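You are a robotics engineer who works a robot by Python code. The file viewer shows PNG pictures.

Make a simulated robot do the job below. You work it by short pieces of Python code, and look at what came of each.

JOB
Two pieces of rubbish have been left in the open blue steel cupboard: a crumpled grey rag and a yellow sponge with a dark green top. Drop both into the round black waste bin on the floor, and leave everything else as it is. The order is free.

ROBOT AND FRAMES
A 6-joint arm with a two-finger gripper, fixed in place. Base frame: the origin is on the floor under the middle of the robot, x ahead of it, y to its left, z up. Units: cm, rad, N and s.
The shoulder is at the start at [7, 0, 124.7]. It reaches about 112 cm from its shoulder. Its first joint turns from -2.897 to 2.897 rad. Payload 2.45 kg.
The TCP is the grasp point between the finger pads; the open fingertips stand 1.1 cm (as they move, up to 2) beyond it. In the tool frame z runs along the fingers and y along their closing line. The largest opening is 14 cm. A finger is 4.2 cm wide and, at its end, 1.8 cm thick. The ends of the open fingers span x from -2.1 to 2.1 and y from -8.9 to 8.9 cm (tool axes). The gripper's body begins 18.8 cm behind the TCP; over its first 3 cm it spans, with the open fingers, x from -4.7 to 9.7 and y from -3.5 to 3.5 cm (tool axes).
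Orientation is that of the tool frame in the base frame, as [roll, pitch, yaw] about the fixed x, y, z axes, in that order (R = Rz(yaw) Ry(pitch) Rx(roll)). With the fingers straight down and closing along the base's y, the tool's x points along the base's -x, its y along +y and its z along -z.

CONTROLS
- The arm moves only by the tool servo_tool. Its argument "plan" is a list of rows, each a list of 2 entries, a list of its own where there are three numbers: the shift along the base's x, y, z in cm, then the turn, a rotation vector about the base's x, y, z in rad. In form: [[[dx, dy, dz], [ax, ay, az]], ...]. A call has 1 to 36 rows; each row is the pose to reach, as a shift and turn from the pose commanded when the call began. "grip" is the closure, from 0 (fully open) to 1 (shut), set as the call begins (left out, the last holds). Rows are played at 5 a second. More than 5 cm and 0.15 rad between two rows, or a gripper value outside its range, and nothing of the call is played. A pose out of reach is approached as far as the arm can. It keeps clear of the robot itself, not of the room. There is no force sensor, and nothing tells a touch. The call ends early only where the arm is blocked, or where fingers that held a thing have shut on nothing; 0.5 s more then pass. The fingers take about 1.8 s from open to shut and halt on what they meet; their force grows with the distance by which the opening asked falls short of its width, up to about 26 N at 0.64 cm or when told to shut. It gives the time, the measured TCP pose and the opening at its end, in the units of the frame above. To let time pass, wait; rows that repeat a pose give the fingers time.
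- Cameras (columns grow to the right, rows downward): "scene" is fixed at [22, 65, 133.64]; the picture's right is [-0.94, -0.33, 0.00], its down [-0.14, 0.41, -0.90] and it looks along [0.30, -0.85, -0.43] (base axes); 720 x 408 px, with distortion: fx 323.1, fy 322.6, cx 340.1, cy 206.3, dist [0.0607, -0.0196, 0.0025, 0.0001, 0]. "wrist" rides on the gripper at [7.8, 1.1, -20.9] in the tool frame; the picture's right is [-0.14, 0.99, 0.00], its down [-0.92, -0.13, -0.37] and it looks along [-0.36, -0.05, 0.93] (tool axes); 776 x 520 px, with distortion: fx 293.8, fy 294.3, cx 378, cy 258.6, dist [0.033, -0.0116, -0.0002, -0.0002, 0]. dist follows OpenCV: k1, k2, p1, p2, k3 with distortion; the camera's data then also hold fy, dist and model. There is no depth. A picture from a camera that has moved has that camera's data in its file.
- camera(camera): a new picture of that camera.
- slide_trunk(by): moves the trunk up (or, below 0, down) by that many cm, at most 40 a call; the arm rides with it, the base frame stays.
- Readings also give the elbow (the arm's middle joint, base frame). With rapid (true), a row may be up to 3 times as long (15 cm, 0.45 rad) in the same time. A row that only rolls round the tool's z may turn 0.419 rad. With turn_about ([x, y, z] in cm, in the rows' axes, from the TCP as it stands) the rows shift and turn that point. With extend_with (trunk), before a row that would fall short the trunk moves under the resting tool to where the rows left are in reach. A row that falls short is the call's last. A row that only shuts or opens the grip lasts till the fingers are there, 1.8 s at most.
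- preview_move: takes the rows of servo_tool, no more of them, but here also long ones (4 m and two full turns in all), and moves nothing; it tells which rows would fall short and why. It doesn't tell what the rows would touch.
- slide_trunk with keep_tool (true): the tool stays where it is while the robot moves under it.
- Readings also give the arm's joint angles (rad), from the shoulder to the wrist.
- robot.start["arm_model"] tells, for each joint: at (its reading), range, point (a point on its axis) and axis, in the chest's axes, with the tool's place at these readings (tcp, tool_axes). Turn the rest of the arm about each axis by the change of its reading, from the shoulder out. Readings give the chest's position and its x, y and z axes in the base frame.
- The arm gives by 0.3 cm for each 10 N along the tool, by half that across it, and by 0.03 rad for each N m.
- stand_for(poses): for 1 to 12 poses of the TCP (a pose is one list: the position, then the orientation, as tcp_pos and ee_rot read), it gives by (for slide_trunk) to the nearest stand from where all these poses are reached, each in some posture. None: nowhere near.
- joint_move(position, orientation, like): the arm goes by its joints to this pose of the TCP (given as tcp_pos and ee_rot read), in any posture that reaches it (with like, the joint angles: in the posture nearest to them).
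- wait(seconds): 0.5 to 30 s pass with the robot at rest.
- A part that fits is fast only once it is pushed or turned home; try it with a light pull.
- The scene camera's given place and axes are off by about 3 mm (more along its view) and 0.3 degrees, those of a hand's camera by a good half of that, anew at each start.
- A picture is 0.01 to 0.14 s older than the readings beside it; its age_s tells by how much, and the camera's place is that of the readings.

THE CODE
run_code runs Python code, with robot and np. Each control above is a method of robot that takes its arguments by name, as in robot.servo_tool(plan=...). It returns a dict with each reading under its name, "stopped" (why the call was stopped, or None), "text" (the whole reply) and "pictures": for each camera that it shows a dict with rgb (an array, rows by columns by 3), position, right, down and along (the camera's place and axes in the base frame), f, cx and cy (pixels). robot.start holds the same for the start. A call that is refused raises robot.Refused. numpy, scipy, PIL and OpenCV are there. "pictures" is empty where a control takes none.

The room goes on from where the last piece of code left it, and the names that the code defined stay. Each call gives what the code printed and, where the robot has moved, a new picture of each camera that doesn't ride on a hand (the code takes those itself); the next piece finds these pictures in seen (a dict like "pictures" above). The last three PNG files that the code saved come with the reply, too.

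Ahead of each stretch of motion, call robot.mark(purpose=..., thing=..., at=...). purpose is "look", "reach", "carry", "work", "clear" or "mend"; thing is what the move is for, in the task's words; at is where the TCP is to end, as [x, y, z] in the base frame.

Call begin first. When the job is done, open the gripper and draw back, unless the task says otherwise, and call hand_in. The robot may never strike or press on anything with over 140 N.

Request:
begin()

```text
The code runs in /workdir/runs/start0.
time_s: 0.0
tcp_pos: [64.19, -12.11, 101.49]
ee_rot: [-3.14, 0.001, 3.141]
finger_gap: 14.0
joint angles: [0.209, 0.618, 0.0, 1.691, 0.0, 0.833, -0.209]
elbow: [34.01, -5.96, 156.26]
trunk travel left (down, up): [-5.7, 17.3]
chest position: [3.96, 0.0, 124.63]
chest axes: [[1.0, -0.0002, 0.0], [0.0002, 1.0, 0.0], [0.0, 0.0, 1.0]]
at 0 s; pictures: scene
```

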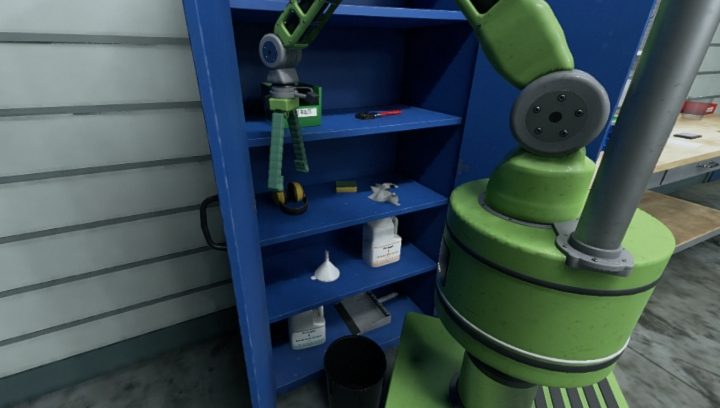

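```python
from PIL import Image
import cv2
print({k:v for k,v in robot.start.items() if k not in('pictures',)})
s=robot.camera(camera='scene'); w=robot.camera(camera='wrist')
S0=s['pictures']['scene']; W0=w['pictures']['wrist']
for p in (S0,W0): print({k:v for k,v in p.items() if k!='rgb'})
Image.fromarray(S0['rgb']).resize((1800,1020),Image.LANCZOS).save('s0.png')
Image.fromarray(W0['rgb']).resize((1552,1040),Image.LANCZOS).save('w0.png')
Image.fromarray(S0['rgb'][150:260,250:460]).resize((1680,880),Image.LANCZOS).save('s0c.png')
```

```text
{'stopped': None, 'text': 'time_s: 0.0\ntcp_pos: [64.19, -12.11, 101.49]\nee_rot: [-3.14, 0.001, 3.141]\nfinger_gap: 14.0\njoint angles: [0.209, 0.618, 0.0, 1.691, 0.0, 0.833, -0.209]\nelbow: [34.01, -5.96, 156.26]\ntrunk travel left (down, up): [-5.7, 17.3]\nchest position: [3.96, 0.0, 124.63]\nchest axes: [[1.0, -0.0002, 0.0], [0.0002, 1.0, 0.0], [0.0, 0.0, 1.0]]', 'time_s': 0.0, 'tcp_pos': [64.19, -12.11, 101.49], 'ee_rot': [-3.14, 0.001, 3.141], 'finger_gap': 14.0, 'joint angles': [0.209, 0.618, 0.0, 1.691, 0.0, 0.833, -0.209], 'elbow': [34.01, -5.96, 156.26], 'trunk travel left (down, up)': [-5.7, 17.3], 'chest position': [3.96, 0.0, 124.63], 'chest axes': [[1.0, -0.0002, 0.0], [0.0002, 1.0, 0.0], [0.0, 0.0, 1.0]], 'arm_model': {'at': [0.20961, 0.61802, 0.0, 1.6907, 0.0, 0.83305, -0.20944], 'range': [[-2.86234, 2.86234], [-1.46608, 2.05949], [0.0, 0.0], [0.03491, 2.56563], [-2.86234, 2.86234], [-2.00713, 2.00713], [-3.00197, 3.00197]], 'point': [[3.0, 0.0, -17.5], [3.0, 0.0, 0.0], [10.07, -1.5, 10.17], [29.77, -5.69, 31.59], [41.3, -8.15, 26.28], [60.19, -12.17, 8.72], [60.19, -12.17, 1.72]], 'axis': [[0.0, 0.0, -1.0], [0.2081, 0.9781, 0.0], [0.0, 0.0, 0.0], [0.2081, 0.9781, 0.0], [0.7238, -0.154, -0.6727], [0.2081, 0.9781, 0.0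], [-0.0001, 0.0, -1.0]], 'slides': [False, False, False, False, False, False, False], 'tcp': [60.19, -12.17, -23.28], 'tool_axes': [[-1.0, 0.0001, 0.0001], [0.0001, 1.0, 0.0], [-0.0001, 0.0, -1.0]]}}
{'position': array([ 22.  ,  65.  , 133.64]), 'right': array([-0.9441, -0.3296,  0.    ]), 'down': array([-0.1416,  0.4057, -0.903 ]), 'along': array([ 0.2976, -0.8525, -0.4297]), 'f': 323.1, 'cx': 340.1, 'cy': 206.3, 'fy': 322.6, 'dist': array([ 0.0607, -0.0196,  0.0025,  0.0001,  0.    ]), 'model': 'radial', 'age_s': 0.022}
{'position': array([ 56.22, -11.16, 122.44]), 'right': array([ 0.138 ,  0.9905, -0.001 ]), 'down': array([ 0.9205, -0.1278,  0.3691]), 'along': array([ 0.3655, -0.0518, -0.9294]), 'f': 293.8, 'cx': 378.0, 'cy': 258.6, 'fy': 294.3, 'dist': array([ 0.033 , -0.0116, -0.0002, -0.0002,  0.    ]), 'model': 'radial', 'age_s': 0.034}
at 0 s; pictures: s0.png, w0.png, s0c.png
```

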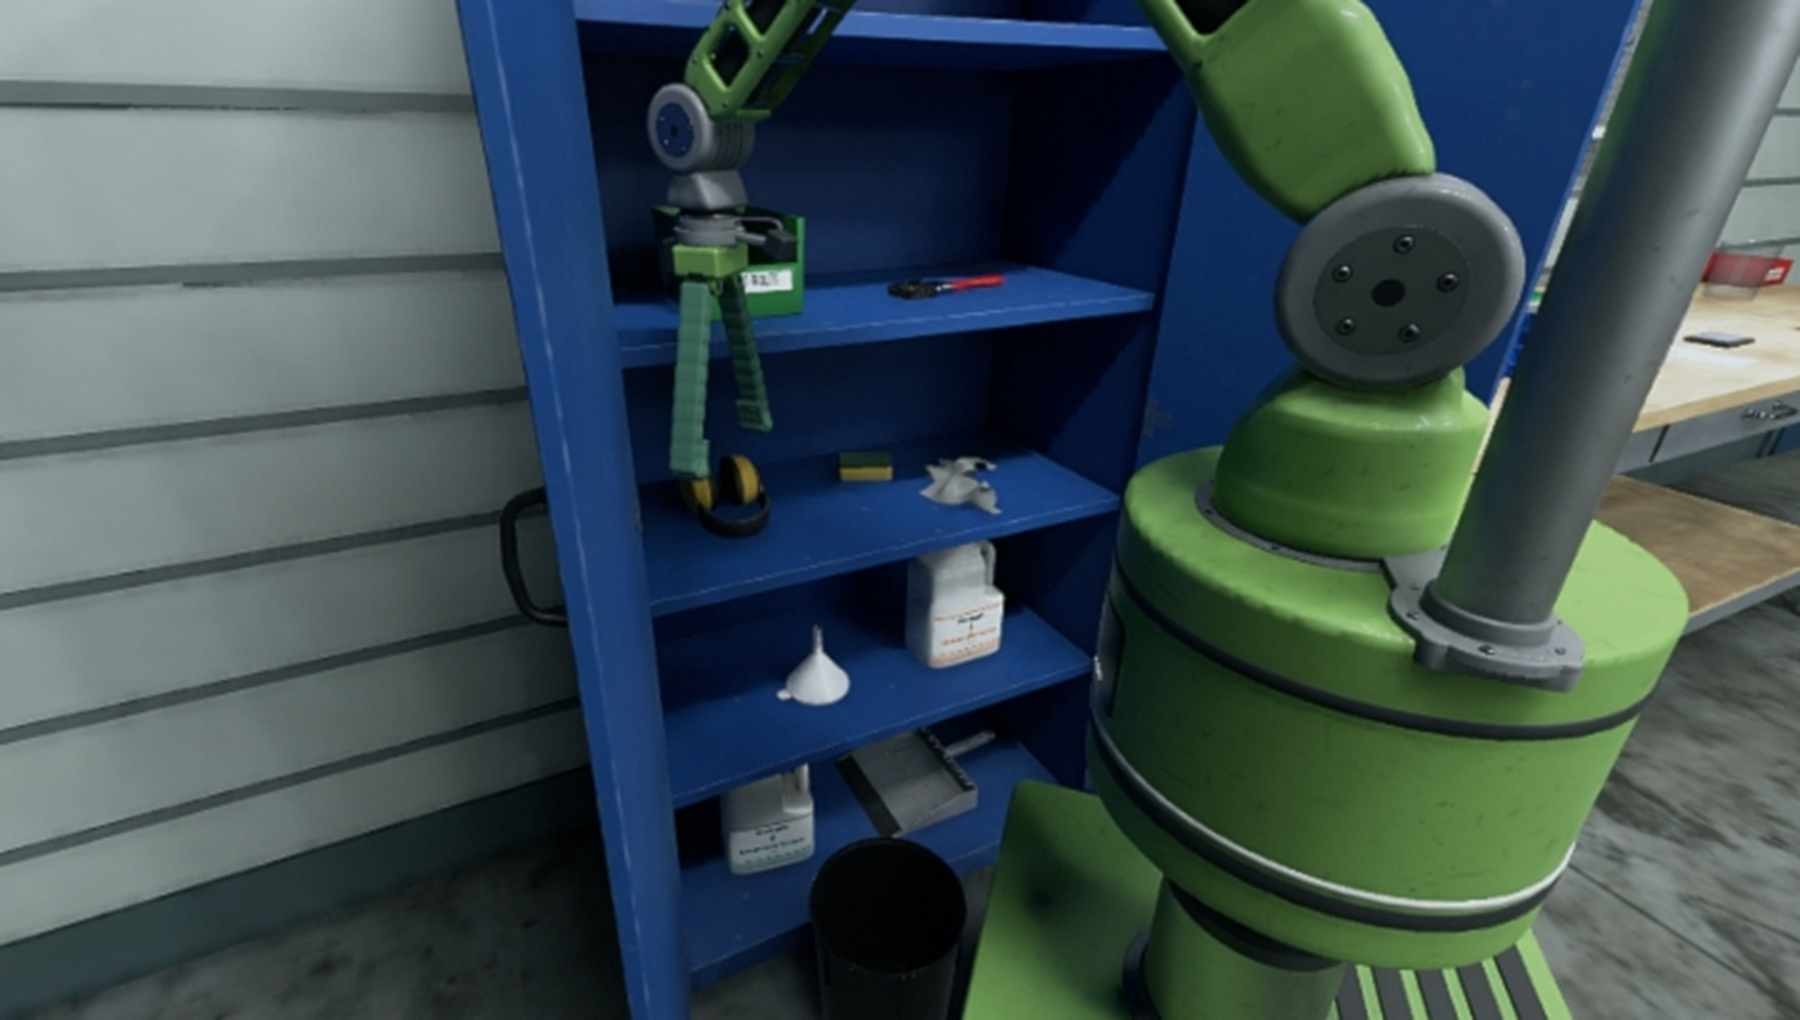

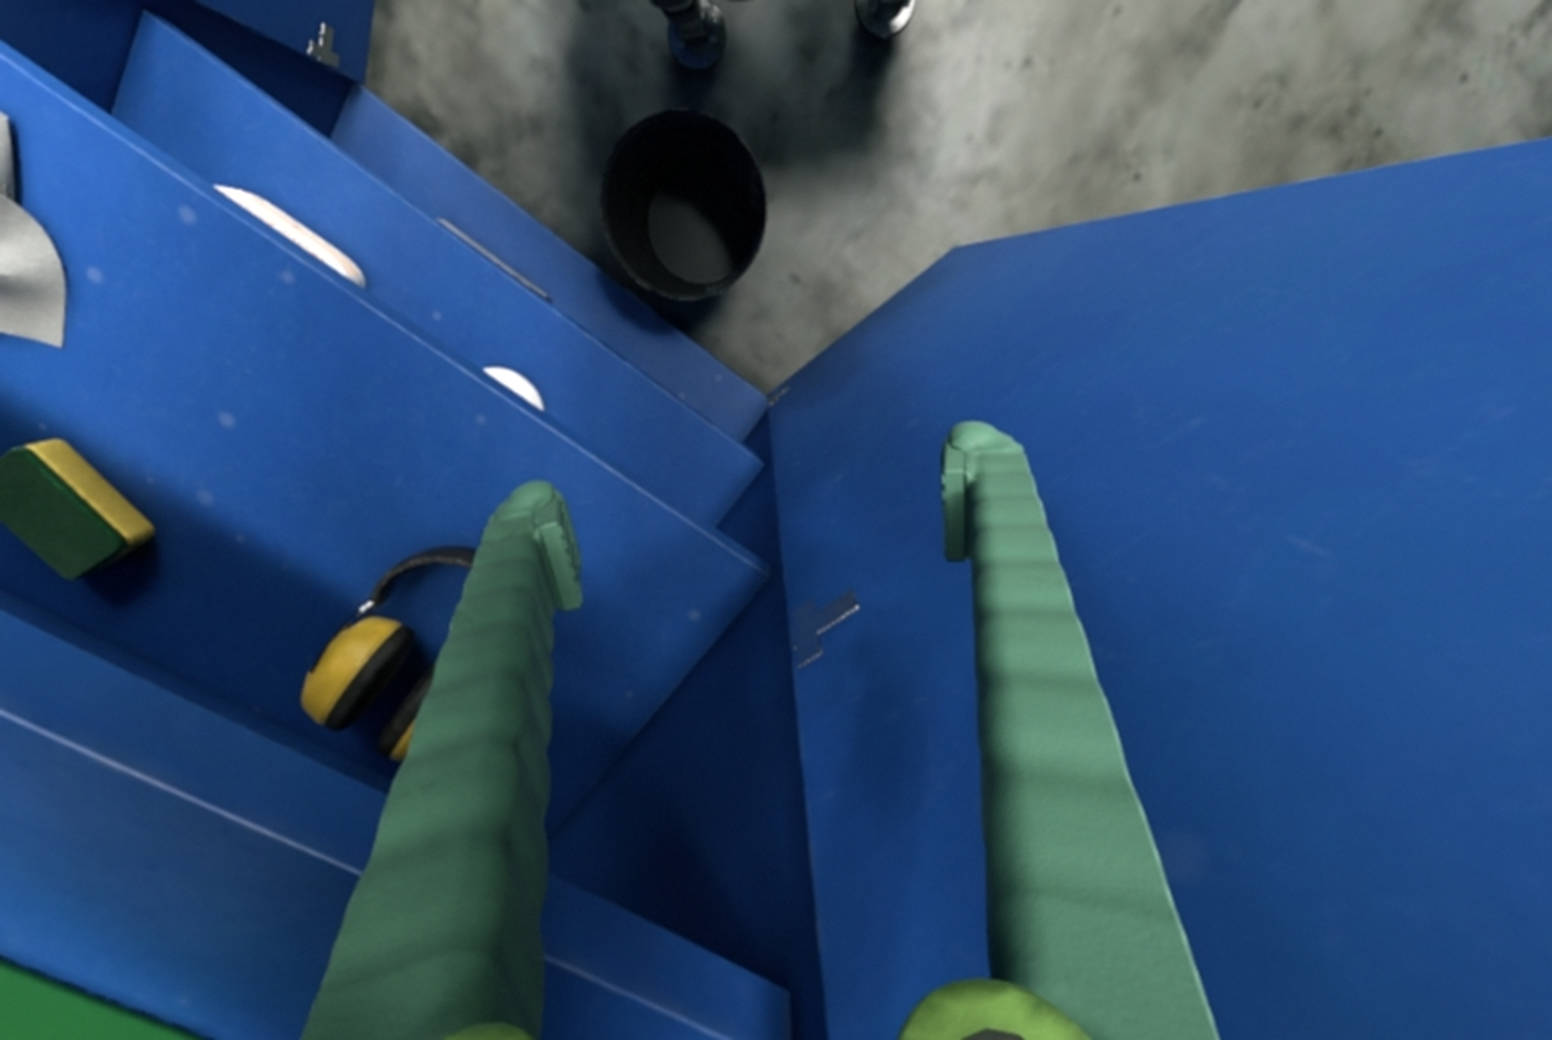

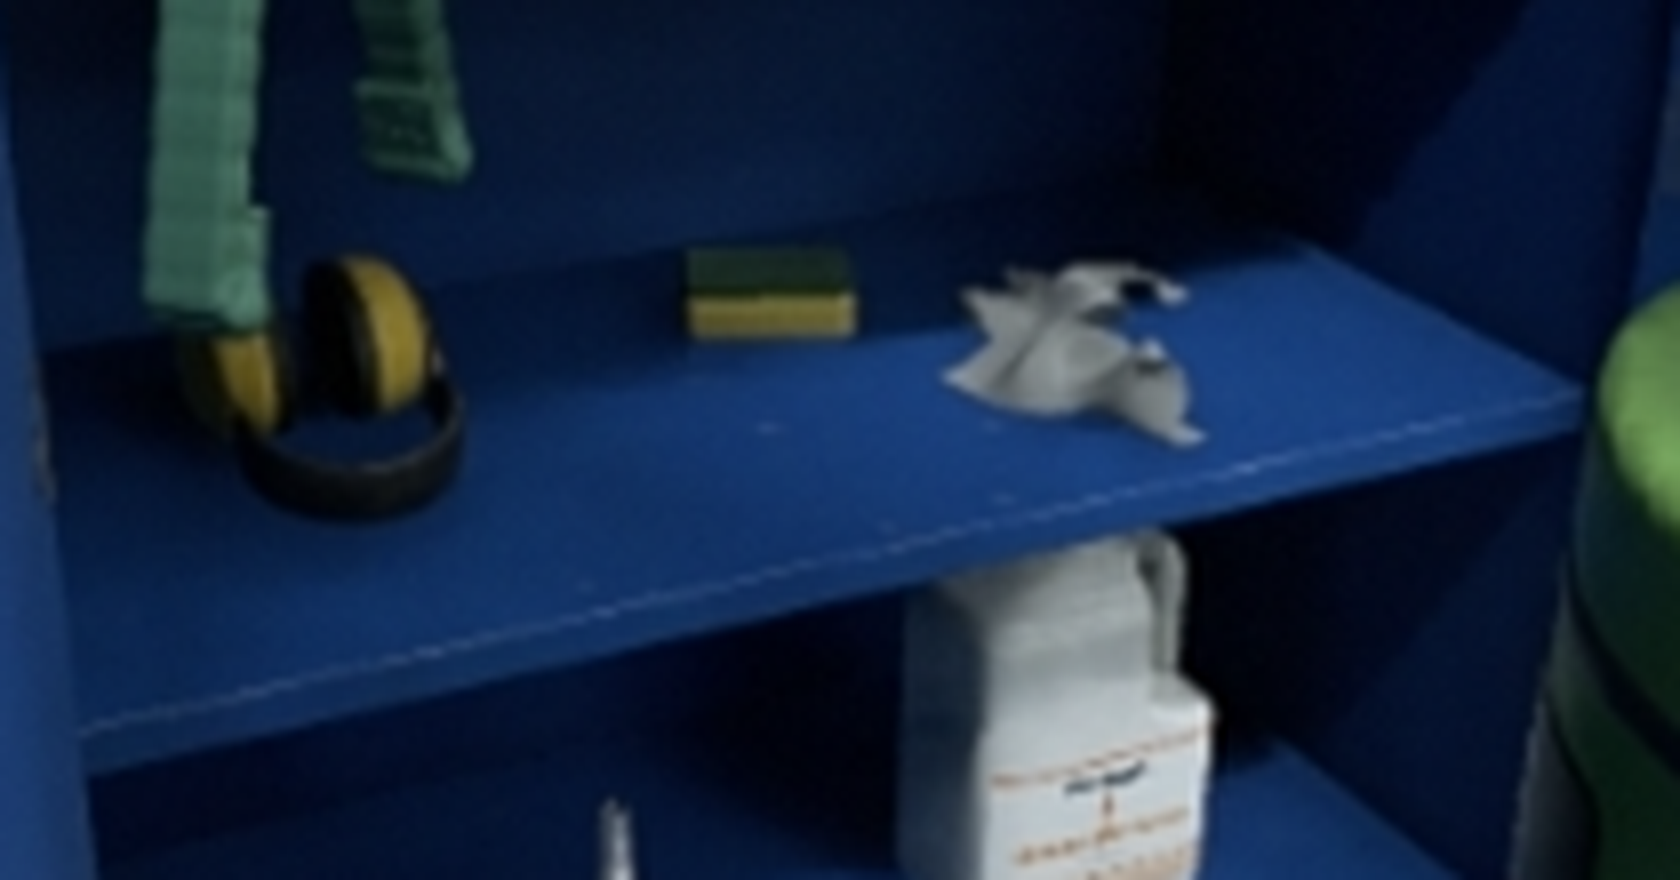

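```python
def ray(p,u,v):
    K=np.array([[p['f'],0,p['cx']],[0,p['fy'],p['cy']],[0,0,1.]])
    x,y=cv2.undistortPoints(np.array([[[u,v]]],float),K,np.array(p['dist'],float))[0,0]
    d=x*p['right']+y*p['down']+p['along']; return np.array(p['position'],float),d/np.linalg.norm(d)
def proj(p,X):
    X=np.atleast_2d(np.array(X,float))-p['position']
    c=np.stack([X@p['right'],X@p['down'],X@p['along']],1)
    K=np.array([[p['f'],0,p['cx']],[0,p['fy'],p['cy']],[0,0,1.]])
    return cv2.projectPoints(c,np.zeros(3),np.zeros(3),K,np.array(p['dist'],float))[0][:,0]
def onz(p,u,v,z):
    o,d=ray(p,u,v); return o+d*(z-o[2])/d[2]
def tri(*obs):
    A=np.zeros((3,3));b=np.zeros(3);R=[]
    for p,u,v in obs:
        o,d=ray(p,u,v);M=np.eye(3)-np.outer(d,d);A+=M;b+=M@o;R.append((o,M))
    X=np.linalg.solve(A,b); return X.round(2),[round(float(np.linalg.norm(M@(X-o))),2) for o,M in R]
def crop(p,x0,y0,x1,y1,k,name,gain=1.0,gam=1.0,grid=10):
    a=(255*np.clip((p['rgb'][y0:y1,x0:x1]/255.)**gam*gain,0,1)).astype(np.uint8)
    a=cv2.resize(a,None,fx=k,fy=k,interpolation=cv2.INTER_CUBIC)
    for x in range((x0//grid+1)*grid,x1,grid):
        X=int((x-x0+.5)*k); cv2.line(a,(X,0),(X,10),(255,255,0),1); cv2.putText(a,str(x),(X-14,24),0,0.42,(255,255,0),1)
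        for y in range((y0//grid+1)*grid,y1,grid): cv2.circle(a,(X,int((y-y0+.5)*k)),1,(255,80,80),-1)
    for y in range((y0//grid+1)*grid,y1,grid):
        Y=int((y-y0+.5)*k); cv2.line(a,(0,Y),(10,Y),(255,255,0),1); cv2.putText(a,str(y),(12,Y+4),0,0.42,(255,255,0),1)
    Image.fromarray(a).save(name)
sc=lambda u,v:(S0,(u+.5)/2.5-.5,(v+.5)/2.5-.5)
wr=lambda u,v:(W0,(u+.5)/2-.5,(v+.5)/2-.5)
cc=lambda u,v:(S0,250+(u+.5)/8-.5,150+(v+.5)/8-.5)
print('sponge front-left bottom',tri(cc(690,338),wr(155,534)))
print('sponge front-right bottom',tri(cc(857,336),wr(62,439)))
print('sponge back-left top',tri(cc(686,250),wr(70,580)))
print('rag left corner',tri(cc(944,377),wr(62,347)))
print('bin',tri(sc(888,905),wr(684,205)))
print('shelf2 right corner',tri(sc(1092,660),wr(145,12)))
crop(S0,310,320,400,408,10,'a.png',gam=0.5)
crop(W0,280,30,400,170,7,'b.png',gam=0.6)
```

```text
sponge front-left bottom (array([ 69.23, -64.65,  75.46]), [0.13, 0.13])
sponge front-right bottom (array([ 60.32, -67.93,  75.45]), [0.06, 0.06])
sponge back-left top (array([ 71.17, -69.43,  78.95]), [0.16, 0.16])
rag left corner (array([ 53.83, -63.51,  75.71]), [0.08, 0.08])
bin (array([ 45.07, -19.96,  26.1 ]), [0.57, 0.57])
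shelf2 right corner (array([ 20.69, -73.2 ,  41.33]), [0.35, 0.35])
at 0 s; pictures: a.png, b.png
```

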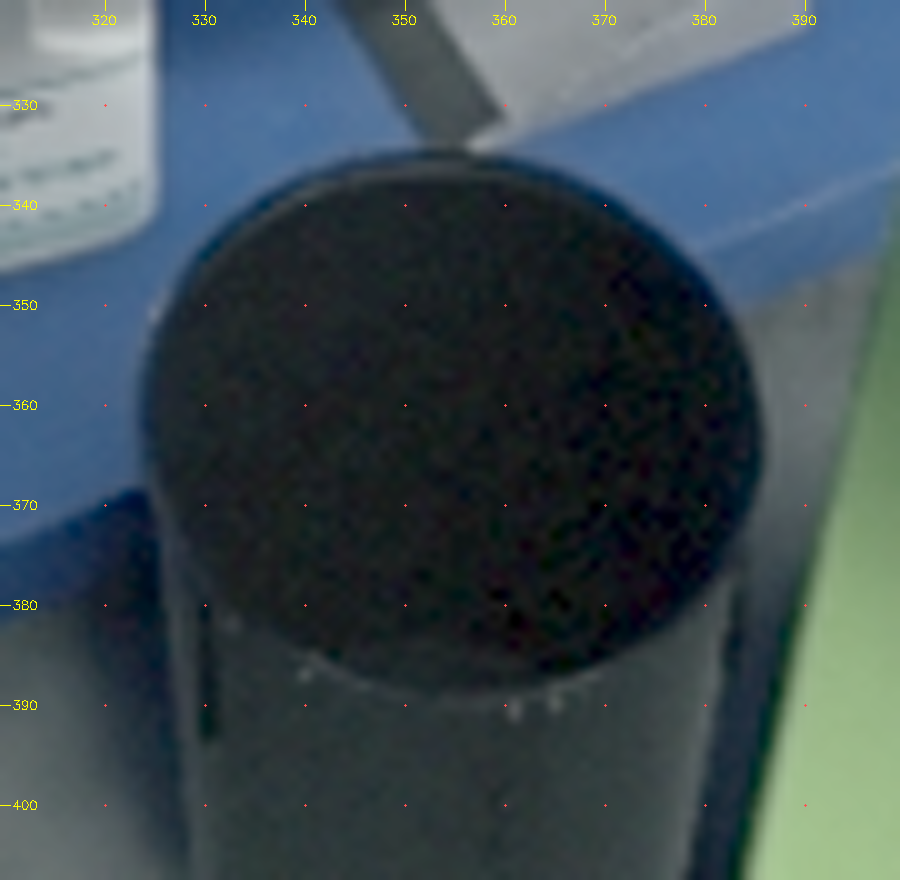

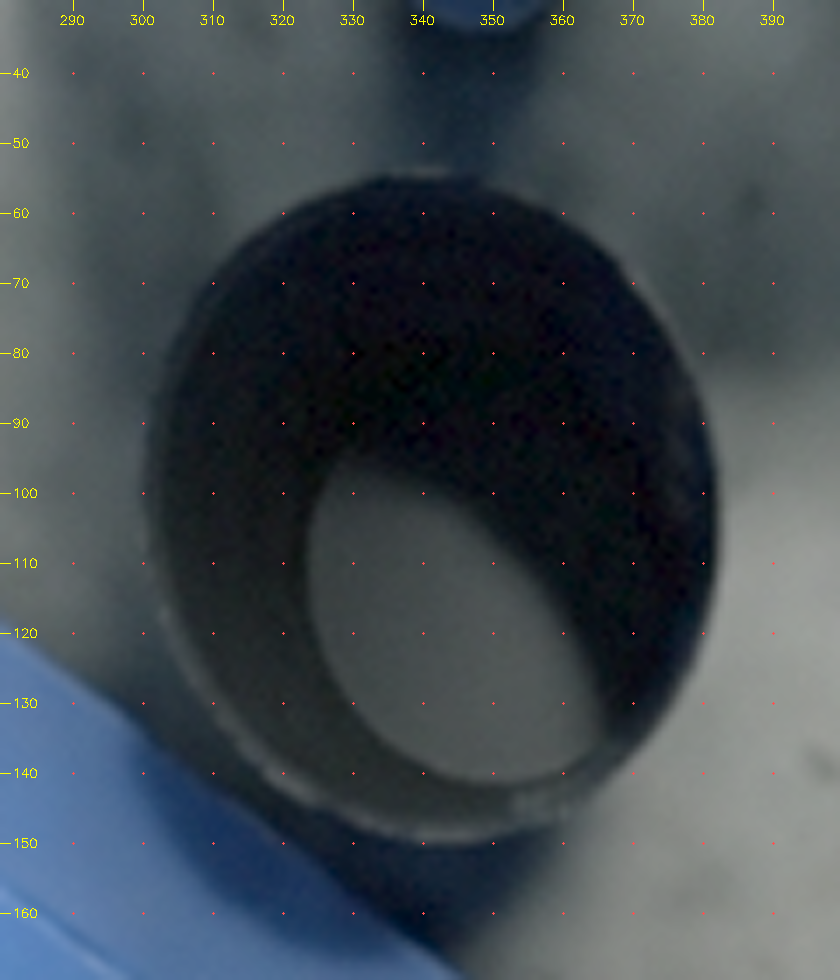

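```python
from scipy.optimize import least_squares
rs=[(324,360),(330,345),(340,337.5),(354,334.7),(368,338),(380,347),(385.7,363),(382,377),(370,386),(356,389),(342,386)]
rw=[(340,54),(320,60),(308,72),(300.5,100),(305,122),(320,142),(342,150),(360,146),(375,131),(382.3,103),(378,80),(365,63)]
def res(q):
    return [np.linalg.norm(onz(p,u,v,q[2])[:2]-q[:2])-q[3] for p,L in((S0,rs),(W0,rw)) for u,v in L]
r=least_squares(res,[45,-20,27,12]);print(r.x,np.round(r.fun,1))
zs=75.5
print('shelf front (scene)',[onz(*cc(u,v),zs).round(1) for u,v in[(80,733),(600,612),(1245,468),(1580,392)]])
print('shelf front (wrist)',[onz(*wr(u,v),zs).round(1) for u,v in[(0,52),(200,190),(560,437),(767,573)]])
print('shelf back',[onz(*cc(u,v),zs).round(1) for u,v in[(50,355),(600,258),(1160,175)]])
print('left side',[onz(*wr(u,v),zs).round(1) for u,v in[(767,575),(560,825)]])
for z in(106,108,109,110,111,112):
    print(z,'upper front',[onz(*sc(u,v),z).round(1)[:2] for u,v in[(622,349),(900,320),(1152,295)]],[onz(*wr(u,v),z).round(1)[:2] for u,v in[(0,712),(360,873),(720,1035)]])
print('door bottom',[onz(*wr(u,v),z).round(1) for z in (5,) for u,v in[(770,398),(955,247)]])
print('rag',[onz(*cc(u,v),z).round(1) for u,v,z in[(944,377,76),(1205,440,76),(1187,295,76),(965,290,77),(1100,265,78),(1060,330,79),(1060,412,76)]])
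crop(S0,355,170,415,215,20,'a.png',gam=0.7,grid=5)
crop(S0,180,0,520,260,5,'b.png',gam=0.6,grid=20)
```

```text
[ 45.44976917 -20.1526535   26.82131456  11.87396806] [ 0.2  0.1  0.  -0.1 -0.4 -0.4 -0.5 -0.1 -0.2 -0.   0.1  0.4  0.3  0.3
  0.1  0.1  0.2  0.1 -0.  -0.3 -0.3  0.2  0.4]
shelf front (scene) [array([ 79. , -15.3,  75.5]), array([ 62.1, -32.3,  75.5]), array([ 36.3, -57.6,  75.5]), array([ 20.6, -73.3,  75.5])]
shelf front (wrist) [array([ 35.9, -57.7,  75.5]), array([ 45.3, -48.5,  75.5]), array([ 65.5, -28.6,  75.5]), array([ 80.1, -13.6,  75.5])]
shelf back [array([102.7, -50.1,  75.5]), array([ 78.9, -74.6,  75.5]), array([  49. , -101.6,   75.5])]
left side [array([ 80.3, -13.6,  75.5]), array([106.8, -39.5,  75.5])]
106 upper front [array([ 89.4, -30.9]), array([ 58.2, -62.8]), array([ 20.2, -98.1])] [array([ 66.2, -38.4]), array([ 75.2, -29.3]), array([ 87.2, -17.1])]
108 upper front [array([ 84.6, -24. ]), array([ 55.5, -53.5]), array([ 20.3, -86.3])] [array([ 65. , -35.1]), array([ 72.9, -27.1]), array([ 83.5, -16.4])]
109 upper front [array([ 82.1, -20.5]), array([ 54.2, -48.9]), array([ 20.4, -80.4])] [array([ 64.3, -33.4]), array([ 71.7, -26. ]), array([ 81.6, -16.1])]
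110 upper front [array([ 79.7, -17.1]), array([ 52.9, -44.3]), array([ 20.5, -74.5])] [array([ 63.7, -31.8]), array([ 70.6, -24.9]), array([ 79.7, -15.7])]
111 upper front [array([ 77.2, -13.6]), array([ 51.6, -39.6]), array([ 20.5, -68.6])] [array([ 63.1, -30.1]), array([ 69.4, -23.8]), array([ 77.8, -15.3])]
112 upper front [array([ 74.8, -10.1]), array([ 50.3, -35. ]), array([ 20.6, -62.7])] [array([ 62.5, -28.4]), array([ 68.3, -22.7]), array([ 75.9, -15. ])]
door bottom [array([ 77.5, -11.5,   5. ]), array([55.4, 25. ,  5. ])]
rag [array([ 53.7, -62.7,  76. ]), array([ 38.7, -59.3,  76. ]), array([ 43.2, -79.3,  76. ]), array([ 55.3, -73.3,  77. ]), array([ 48.2, -77.3,  78. ]), array([ 47.7, -64.4,  79. ]), array([ 46.6, -60.3,  76. ])]
at 0 s; pictures: a.png, b.png
```

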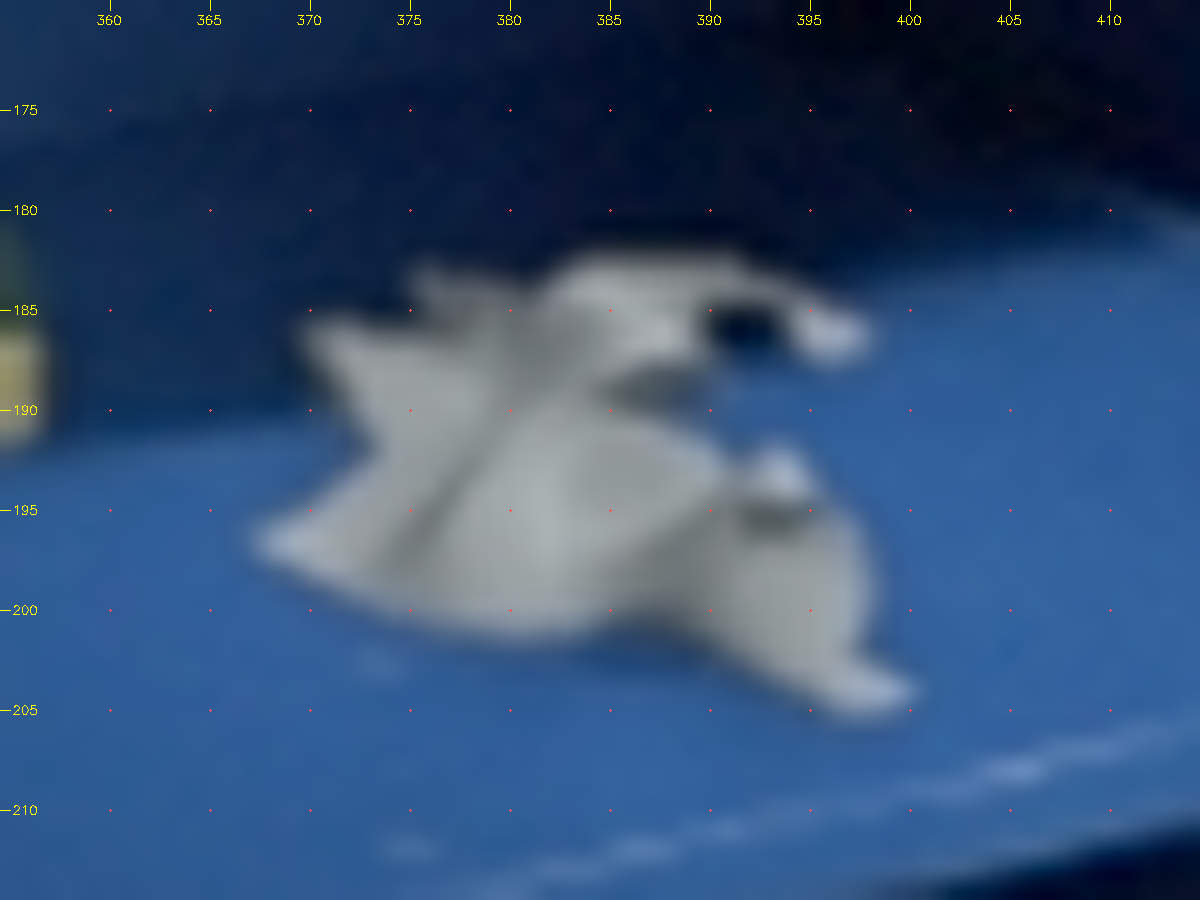

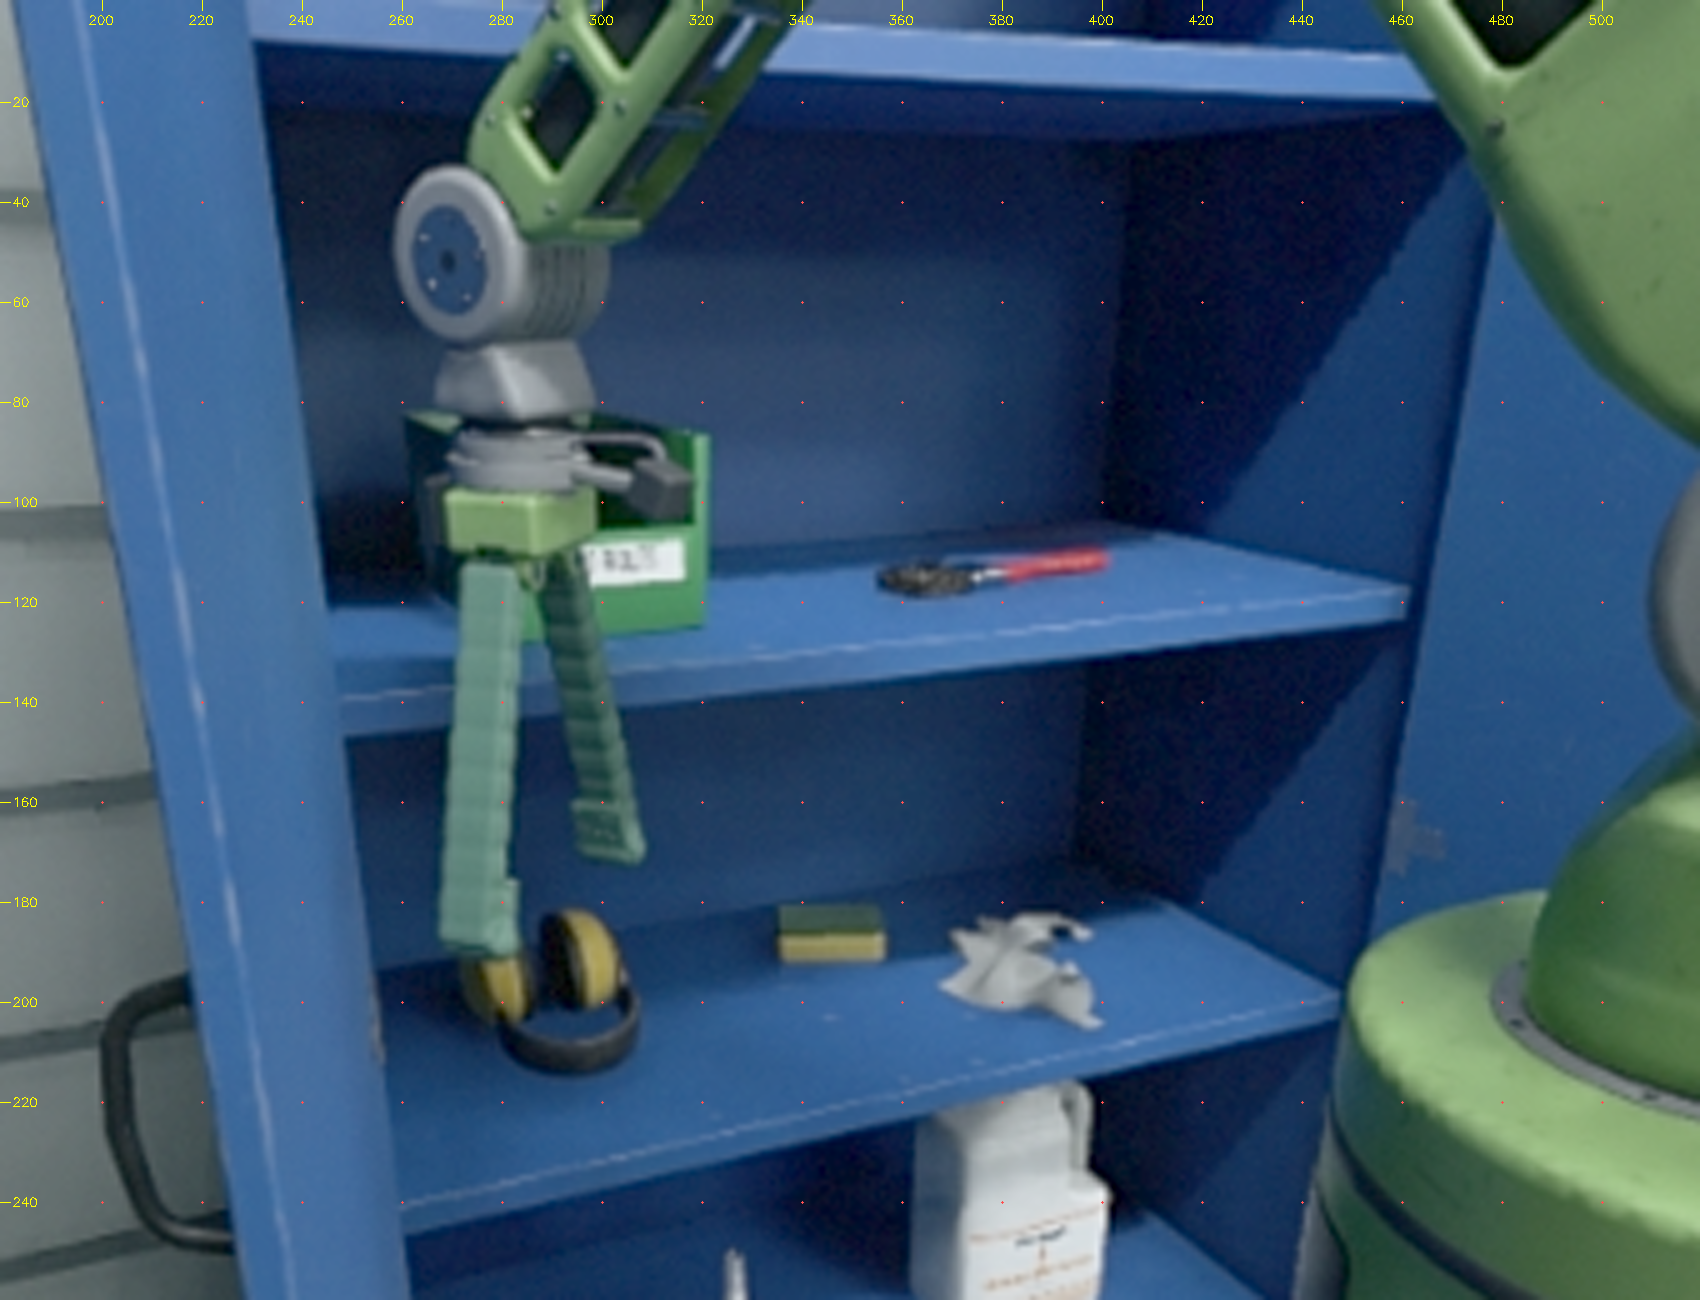

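```python
from scipy.spatial.transform import Rotation as Rot, Slerp
from scipy.interpolate import PchipInterpolator
AM=robot.start['arm_model']; CH=np.array(robot.start['chest position'])
q0=np.array(AM['at']); PT=np.array(AM['point']); AX=np.array(AM['axis']); RG=np.array(AM['range'])
def fk(q,ch=None):
    ch=CH if ch is None else ch
    R=np.eye(3);t=np.zeros(3);pts=[]
    for i in range(7):
        pts.append(R@PT[i]+t+ch)
        if i==2: continue
        Ri=Rot.from_rotvec(AX[i]/np.linalg.norm(AX[i])*(q[i]-q0[i])).as_matrix()
        t=t+R@(PT[i]-Ri@PT[i]);R=R@Ri
    return R@np.array(AM['tcp'])+t+ch,R@np.array(AM['tool_axes']).T,np.array(pts)
IDX=[0,1,3,4,5,6]
def ik(P,R,qs):
    def f(x):
        q=np.zeros(7);q[IDX]=x;p,r,_=fk(q)
        return np.r_[p-P,30*Rot.from_matrix(r@R.T).as_rotvec()]
    s=least_squares(f,np.array(qs)[IDX],method='lm');q=np.zeros(7);q[IDX]=s.x;return q,np.linalg.norm(s.fun)
def ori(h,p,r=0):
    h,p,r=np.radians([h,p,r])
    z=np.array([np.cos(p)*np.cos(h),np.cos(p)*np.sin(h),-np.sin(p)]);x=np.array([np.sin(p)*np.cos(h),np.sin(p)*np.sin(h),np.cos(p)])
    return np.stack([x,np.cross(z,x),z],1)@Rot.from_rotvec([0,0,r]).as_matrix()
N=np.array([1,-1,0])/2**.5;T=np.array([1,1,0])/2**.5
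dtz=lambda X:np.stack([np.array(X)@N,np.array(X)@T,np.array(X)[...,2]],-1)
xyz=lambda d,t,z:d*N+t*T+np.array([0,0,z])
def boxd(X,lo,hi):
    return np.linalg.norm(np.maximum(np.maximum(np.array(lo)-X,X-np.array(hi)),0),axis=-1)
BOX={'up':((66.2,-38,106.5),(108,48,110)),'top':((66.2,-38,141),(108,48,144.5)),'sh':((66.2,-38,72.3),(108,48,75.5)),'low':((66.2,-38,38),(108,48,41.3)),'L':((63,47,0),(108,50,190)),'R':((63,-40,0),(108,-37.3,190))}
def spheres(q):
    P,R,pts=fk(q);S=[]
    for s in np.linspace(0,1,10): S.append(('fore',pts[4]*(1-s)+pts[5]*s,4.8))
    S.append(('elbow',pts[3],8)); S.append(('wrist',pts[5],6))
    S.append(('body',P+R@[0,0,-22],5.2));S.append(('cam',P+R@[7.8,1.1,-21.5],3))
    return S,P,R
def clear(q):
    S,P,R=spheres(q);out=[]
    for n,c,r in S:
        for k,(lo,hi) in BOX.items(): out.append((round(float(boxd(dtz(c),lo,hi)-r),1),n,k))
        a=np.array([78,-12.]);b=np.array([55.4,25]);s=np.clip((c[:2]-a)@(b-a)/((b-a)@(b-a)),0,1)
        out.append((round(float(np.linalg.norm(c[:2]-a-s*(b-a))-r),1),n,'door'))
    return sorted(out)
print('under edge of upper shelf')
for u,v in[(249,147),(340,137),(460,123.5),(249,139.5),(340,130.3),(461,117.5)]:
    o,d=ray(S0,u,v);X=o+d*(66.4-o@N)/(d@N);print(dtz(X).round(1))
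print(clear(q0)[:2])
for nm,P,hs,ps in(('rag',[47.5,-67,78.3],(-70,-80,-90),(30,38,45)),('sponge',[65.8,-69.1,78.4],(-62,-70),(14,18,22))):
    for h in hs:
        for p in ps:
            best=None
            for s in(1,-1):
                q,e=ik(np.array(P),ori(h,p),[.8,1.4,0,1.2,2.4*s,.8,0])
                if e<.1 and q[5]>0 and abs(q[4])<3.14: best=q
            if best is None: best=q
            print(nm,h,p,best.round(2),clear(best)[:2])
```

```text
under edge of upper shelf
[ 66.4  44.8 108.2]
[ 66.4  14.8 108.2]
[ 66.4 -37.7 107.9]
[ 66.4  44.5 110.4]
[ 66.4  14.8 110.4]
[ 66.4 -37.7 110.2]
[(5.9, 'wrist', 'door'), (6.7, 'body', 'door')]
rag -70 30 [ 0.92  1.31  0.    1.67 -2.81  0.89 -0.06] [(7.4, 'fore', 'up'), (7.5, 'fore', 'up')]
rag -70 38 [ 0.94  1.24  0.    1.66 -2.78  0.68 -0.11] [(5.1, 'fore', 'up'), (5.4, 'fore', 'up')]
rag -70 45 [ 0.95  1.2   0.    1.62 -2.71  0.48 -0.19] [(2.0, 'wrist', 'up'), (2.4, 'fore', 'up')]
rag -80 30 [ 0.84  1.32  0.    1.6  -2.5   0.87 -0.15] [(5.6, 'fore', 'up'), (5.7, 'fore', 'up')]
rag -80 38 [ 0.86  1.26  0.    1.6  -2.44  0.67 -0.23] [(3.3, 'fore', 'up'), (3.6, 'fore', 'up')]
rag -80 45 [ 0.88  1.21  0.    1.56 -2.32  0.49 -0.38] [(0.7, 'wrist', 'up'), (0.8, 'fore', 'up')]
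rag -90 30 [ 0.77  1.35  0.    1.5  -2.18  0.86 -0.28] [(3.5, 'fore', 'up'), (3.5, 'fore', 'up')]
rag -90 38 [ 0.8   1.28  0.    1.5  -2.09  0.68 -0.4 ] [(1.1, 'fore', 'up'), (1.3, 'fore', 'up')]
rag -90 45 [ 0.83  1.24  0.    1.48 -1.94  0.54 -0.57] [(-1.2, 'fore', 'up'), (-1.0, 'fore', 'up')]
sponge -62 14 [ 0.76  1.6   0.    1.13 -2.74  0.93 -0.16] [(3.0, 'body', 'sh'), (4.0, 'fore', 'up')]
sponge -62 18 [ 0.76  1.55  0.    1.16 -2.73  0.85 -0.18] [(2.8, 'fore', 'up'), (3.0, 'fore', 'up')]
sponge -62 22 [ 0.76  1.51  0.    1.18 -2.71  0.77 -0.2 ] [(1.5, 'fore', 'up'), (2.0, 'fore', 'up')]
sponge -70 14 [ 0.69  1.63  0.    1.04 -2.48  0.93 -0.3 ] [(3.0, 'body', 'sh'), (3.7, 'fore', 'up')]
sponge -70 18 [ 0.7   1.58  0.    1.07 -2.45  0.85 -0.32] [(2.3, 'fore', 'up'), (2.7, 'fore', 'up')]
sponge -70 22 [ 0.7   1.54  0.    1.1  -2.42  0.77 -0.35] [(1.0, 'fore', 'up'), (1.4, 'fore', 'up')]
at 0 s; pictures: none, as the robot has not moved
```

```python
from scipy.interpolate import CubicSpline
BOX['up']=((66.2,-38,107.8),(108,48,110.4))
def spheres(q):
    P,R,pts=fk(q);S=[]
    for s in np.linspace(0,1,12): S.append(('fore',pts[4]*(1-s)+pts[5]*s,5.2))
    S.append(('elbow',pts[3],8)); S.append(('wrist',pts[5],6))
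    S.append(('body',P+R@[0,0,-22],5.2));S.append(('cam',P+R@[7.8,1.1,-21.5],3))
    for y in(-7.5,7.5): S.append(('tip',P+R@[0,y,0],2.4))
    return S,P,R
state=robot.start
def cur(): return np.array(state['tcp_pos']),Rot.from_euler('xyz',state['ee_rot']).as_matrix()
def resample(f,step=3.5,ang=0.11,ease=True):
    ss=np.linspace(0,1,401);PP=[f(s) for s in ss]
    c=[0]
    for (a,A),(b,B) in zip(PP[:-1],PP[1:]): c.append(c[-1]+max(np.linalg.norm(b-a)/step,Rot.from_matrix(B@A.T).magnitude()/ang,1e-9))
    c=np.array(c);n=int(np.ceil(c[-1]+(1.4 if ease else 0)));w=np.ones(n)
    if ease and n>=4: w[0]=.5;w[-1]=.35;w[-2]=.75
    u=np.cumsum(w)/w.sum()*c[-1]
    return [f(s) for s in np.interp(u,c,ss)]
def bez(C):
    C=np.array(C,float)
    def f(s):
        D=C.copy()
        while len(D)>1: D=D[:-1]*(1-s)+D[1:]*s
        return D[0,:3],ori(*D[0,3:])
    return f
def rows(poses):
    P,R=cur()
    return [[(p-P).round(3).tolist(),Rot.from_matrix(r@R.T).as_rotvec().round(4).tolist()] for p,r in poses]
def check(poses,every=2):
    q=np.array(state['joint angles'])
    for i,(p,r) in enumerate(poses):
        qn,e=ik(p,r,q);dq=np.abs(qn-q).max();q=qn
        if i%every==0 or i==len(poses)-1: print(i,p.round(1),q[IDX].round(2),'dq%.2f e%.1f'%(dq,e),clear(q)[0],'wrist r %.0f'%np.linalg.norm(fk(q)[2][5][:2]))
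    print(robot.preview_move(plan=rows(poses))['text'])
P,R=cur()
path1=resample(bez([[*P,-180,90],[*xyz(50,18,95),-130,70],[*xyz(52,-4,85),-80,40],[44,-56,84,-72,36]]),4.0,0.12)
check(path1)
```

```text
0 [ 63.2 -12.8 101.1] [ 0.22  0.62  1.7  -0.01  0.85 -0.27] dq0.06 e0.0 (6.4, 'wrist', 'door') wrist r 65
2 [ 59.4 -15.5  99.4] [ 0.26  0.63  1.73 -0.07  0.88 -0.47] dq0.09 e0.0 (8.3, 'wrist', 'door') wrist r 64
4 [ 55.7 -18.5  97.7] [ 0.28  0.65  1.77 -0.18  0.88 -0.62] dq0.07 e0.0 (9.7, 'tip', 'up') wrist r 63
6 [ 52.2 -21.7  95.8] [ 0.29  0.67  1.84 -0.33  0.84 -0.72] dq0.08 e0.0 (9.5, 'body', 'up') wrist r 62
8 [ 49.  -25.2  93.9] [ 0.3   0.68  1.93 -0.55  0.77 -0.74] dq0.12 e0.0 (9.9, 'body', 'up') wrist r 59
10 [ 46.  -29.1  92. ] [ 0.32  0.71  2.03 -0.86  0.69 -0.65] dq0.17 e0.0 (11.1, 'body', 'up') wrist r 55
12 [ 43.4 -33.5  90. ] [ 0.36  0.75  2.15 -1.31  0.64 -0.42] dq0.25 e0.0 (12.7, 'body', 'up') wrist r 51
14 [ 41.5 -38.6  87.9] [ 0.45  0.83  2.24 -1.86  0.7  -0.11] dq0.27 e0.0 (10.6, 'tip', 'sh') wrist r 47
16 [ 40.6 -45.   85.9] [ 0.61  0.94  2.26 -2.34  0.88  0.06] dq0.23 e0.0 (8.0, 'tip', 'sh') wrist r 43
18 [ 42.1 -52.3  84.4] [ 0.77  1.04  2.16 -2.64  0.97  0.03] dq0.12 e0.0 (6.5, 'tip', 'sh') wrist r 45
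20 [ 44. -56.  84.] [ 0.82  1.07  2.06 -2.71  0.93 -0.  ] dq0.03 e0.0 (5.9, 'cam', 'up') wrist r 48
every row is in reach
at 0 s; pictures: scene
```

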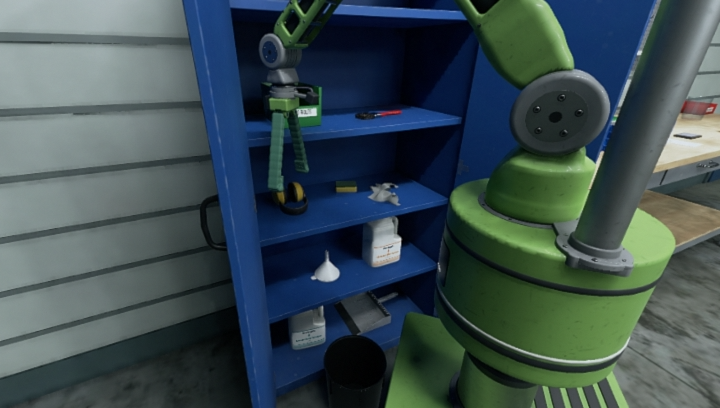

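```python
def go(poses,grip=None):
    global state
    kw={} if grip is None else {'grip':grip}
    state=robot.servo_tool(plan=rows(poses),**kw);print(state['text']);return state
def wpic(name='w.png',gam=0.8):
    p=robot.camera(camera='wrist')['pictures']['wrist']
    Image.fromarray((255*(p['rgb']/255.)**gam).astype(np.uint8)).resize((1552,1040),Image.LANCZOS).save(name);return p
robot.mark(purpose='reach',thing='crumpled grey rag',at=[44,-56,84])
go(path1,0)
W1=wpic()
```

```text
time_s: 4.7
tcp_pos: [44.17, -55.77, 83.84]
ee_rot: [3.138, -0.941, -1.257]
finger_gap: 14.0
joint angles: [0.819, 1.07, 0.0, 2.061, -2.698, 0.934, -0.007]
elbow: [33.13, -27.95, 141.39]
joints allow a turn about the tool's z of: [2.967, -2.967]
trunk travel left (down, up): [-5.7, 17.3]
chest position: [3.97, 0.02, 124.63]
chest axes: [[1.0, -0.0001, -0.0001], [0.0001, 1.0, -0.0002], [0.0001, 0.0002, 1.0]]
at 5 s; pictures: scene, w.png
```

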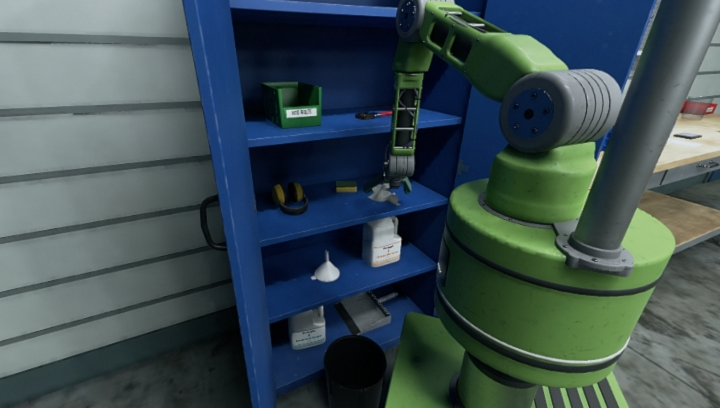

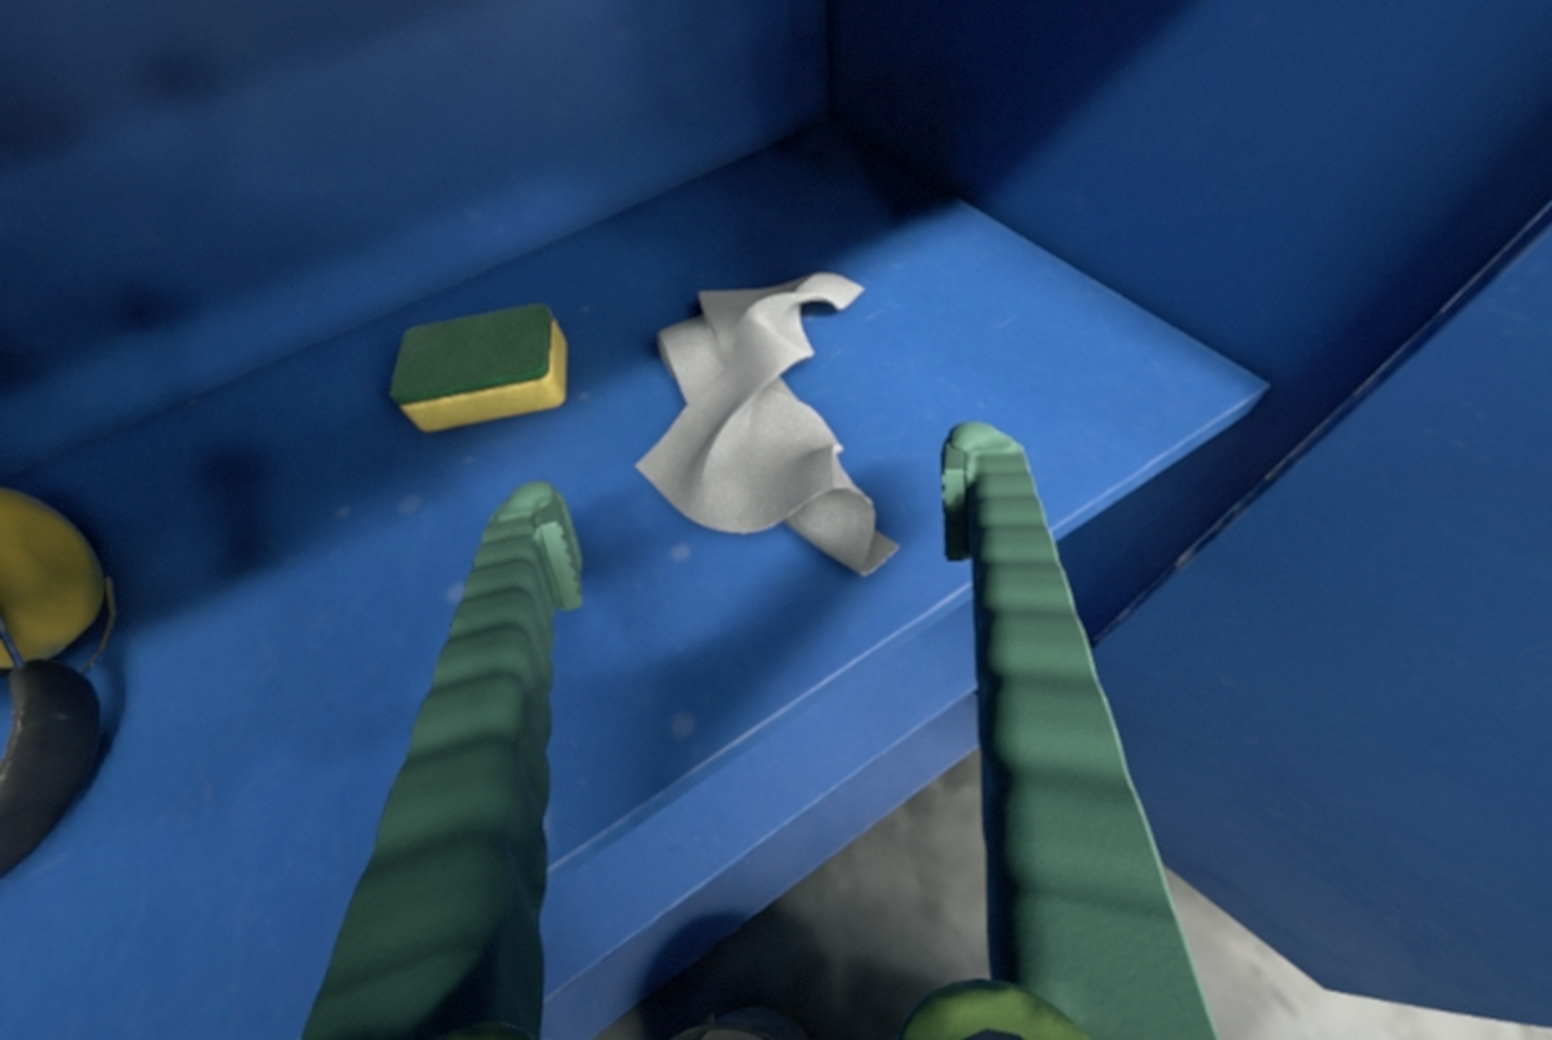

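```python
w1=lambda u,v:(W1,(u+.5)/2-.5,(v+.5)/2-.5)
print('rag corner',tri(w1(636,467),wr(62,347)),tri(w1(636,467),wr(62,347),cc(944,377)))
print('spot',tri(w1(681,551),wr(94,274)),tri(w1(683,724),wr(287,276)),tri(w1(410,504),wr(150,483)))
print('shelf corner',tri(w1(1269,385),cc(1582,392)))
print('sponge FLb',tri(w1(425,432),wr(155,534)),'FRb',tri(w1(565,404),wr(62,439)),'BLt',tri(w1(405,329),wr(70,580)),'FRt',tri(w1(549,371),wr(16,447)))
for nm,a,b in(('far right',(864,289),(398,186)),('far left',(699,291),(375.5,183)),('left hump',(660,332),(369.5,186)),('right peak',(840,447),(393.5,192)),('near',(899,547),(400,204)),('mid right',(813,354),(389,187)),('arch',(825,274),(391,182.5))):
    print(nm,tri(w1(*a),(S0,*b)))
def top(p,z,x0,x1,y0,y1,k,name):
    xs=np.arange(x1,x0,-1/k);ys=np.arange(y0,y1,1/k);X,Y=np.meshgrid(xs,ys)
    uv=proj(p,np.stack([X.ravel(),Y.ravel(),np.full(X.size,z)],1)).reshape(*X.shape,2).astype(np.float32)
    a=cv2.remap(p['rgb'],uv[...,0],uv[...,1],cv2.INTER_CUBIC)
    for x in range(x0,x1+1,5): cv2.line(a,((x1-x)*k,0),((x1-x)*k,9999),(255,255,0),1);cv2.putText(a,str(x),((x1-x)*k+3,15),0,.5,(255,255,0),1)
    for y in range(y0,y1+1,5): cv2.line(a,(0,(y-y0)*k),(9999,(y-y0)*k),(255,255,0),1);cv2.putText(a,str(y),(3,(y-y0)*k-3),0,.5,(255,255,0),1)
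    Image.fromarray(a).save(name)
top(W1,77,30,75,-85,-50,28,'a.png')
crop(W1,300,120,470,300,6,'b.png',gain=1.3)
```

```text
rag corner (array([ 53.68, -62.45,  76.38]), [0.29, 0.29]) (array([ 53.71, -62.59,  76.16]), [0.26, 0.34, 0.1])
spot (array([ 49.34, -57.44,  76.45]), [0.23, 0.23]) (array([ 49.85, -51.06,  66.42]), [0.63, 0.63]) (array([ 63.47, -56.72,  79.84]), [0.96, 0.96])
shelf corner (array([ 20.38, -72.51,  76.12]), [0.28, 0.28])
sponge FLb (array([ 68.73, -63.37,  76.12]), [0.43, 0.43]) FRb (array([ 60.22, -66.79,  76.03]), [0.25, 0.25]) BLt (array([ 70.78, -68.52,  79.51]), [0.18, 0.18]) FRt (array([ 60.05, -66.82,  79.  ]), [0.32, 0.32])
far right (array([ 42.85, -78.56,  76.55]), [0.24, 0.24])
far left (array([ 53.45, -76.2 ,  77.57]), [0.01, 0.01])
left hump (array([ 55.35, -72.63,  77.05]), [0.12, 0.12])
right peak (array([ 42.04, -62.28,  80.04]), [0.34, 0.34])
near (array([ 38.53, -59.36,  76.28]), [0.29, 0.29])
mid right (array([ 45.01, -69.36,  79.16]), [0.67, 0.67])
arch (array([ 45.72, -77.66,  78.22]), [0.63, 0.63])
at 5 s; pictures: a.png, b.png
```

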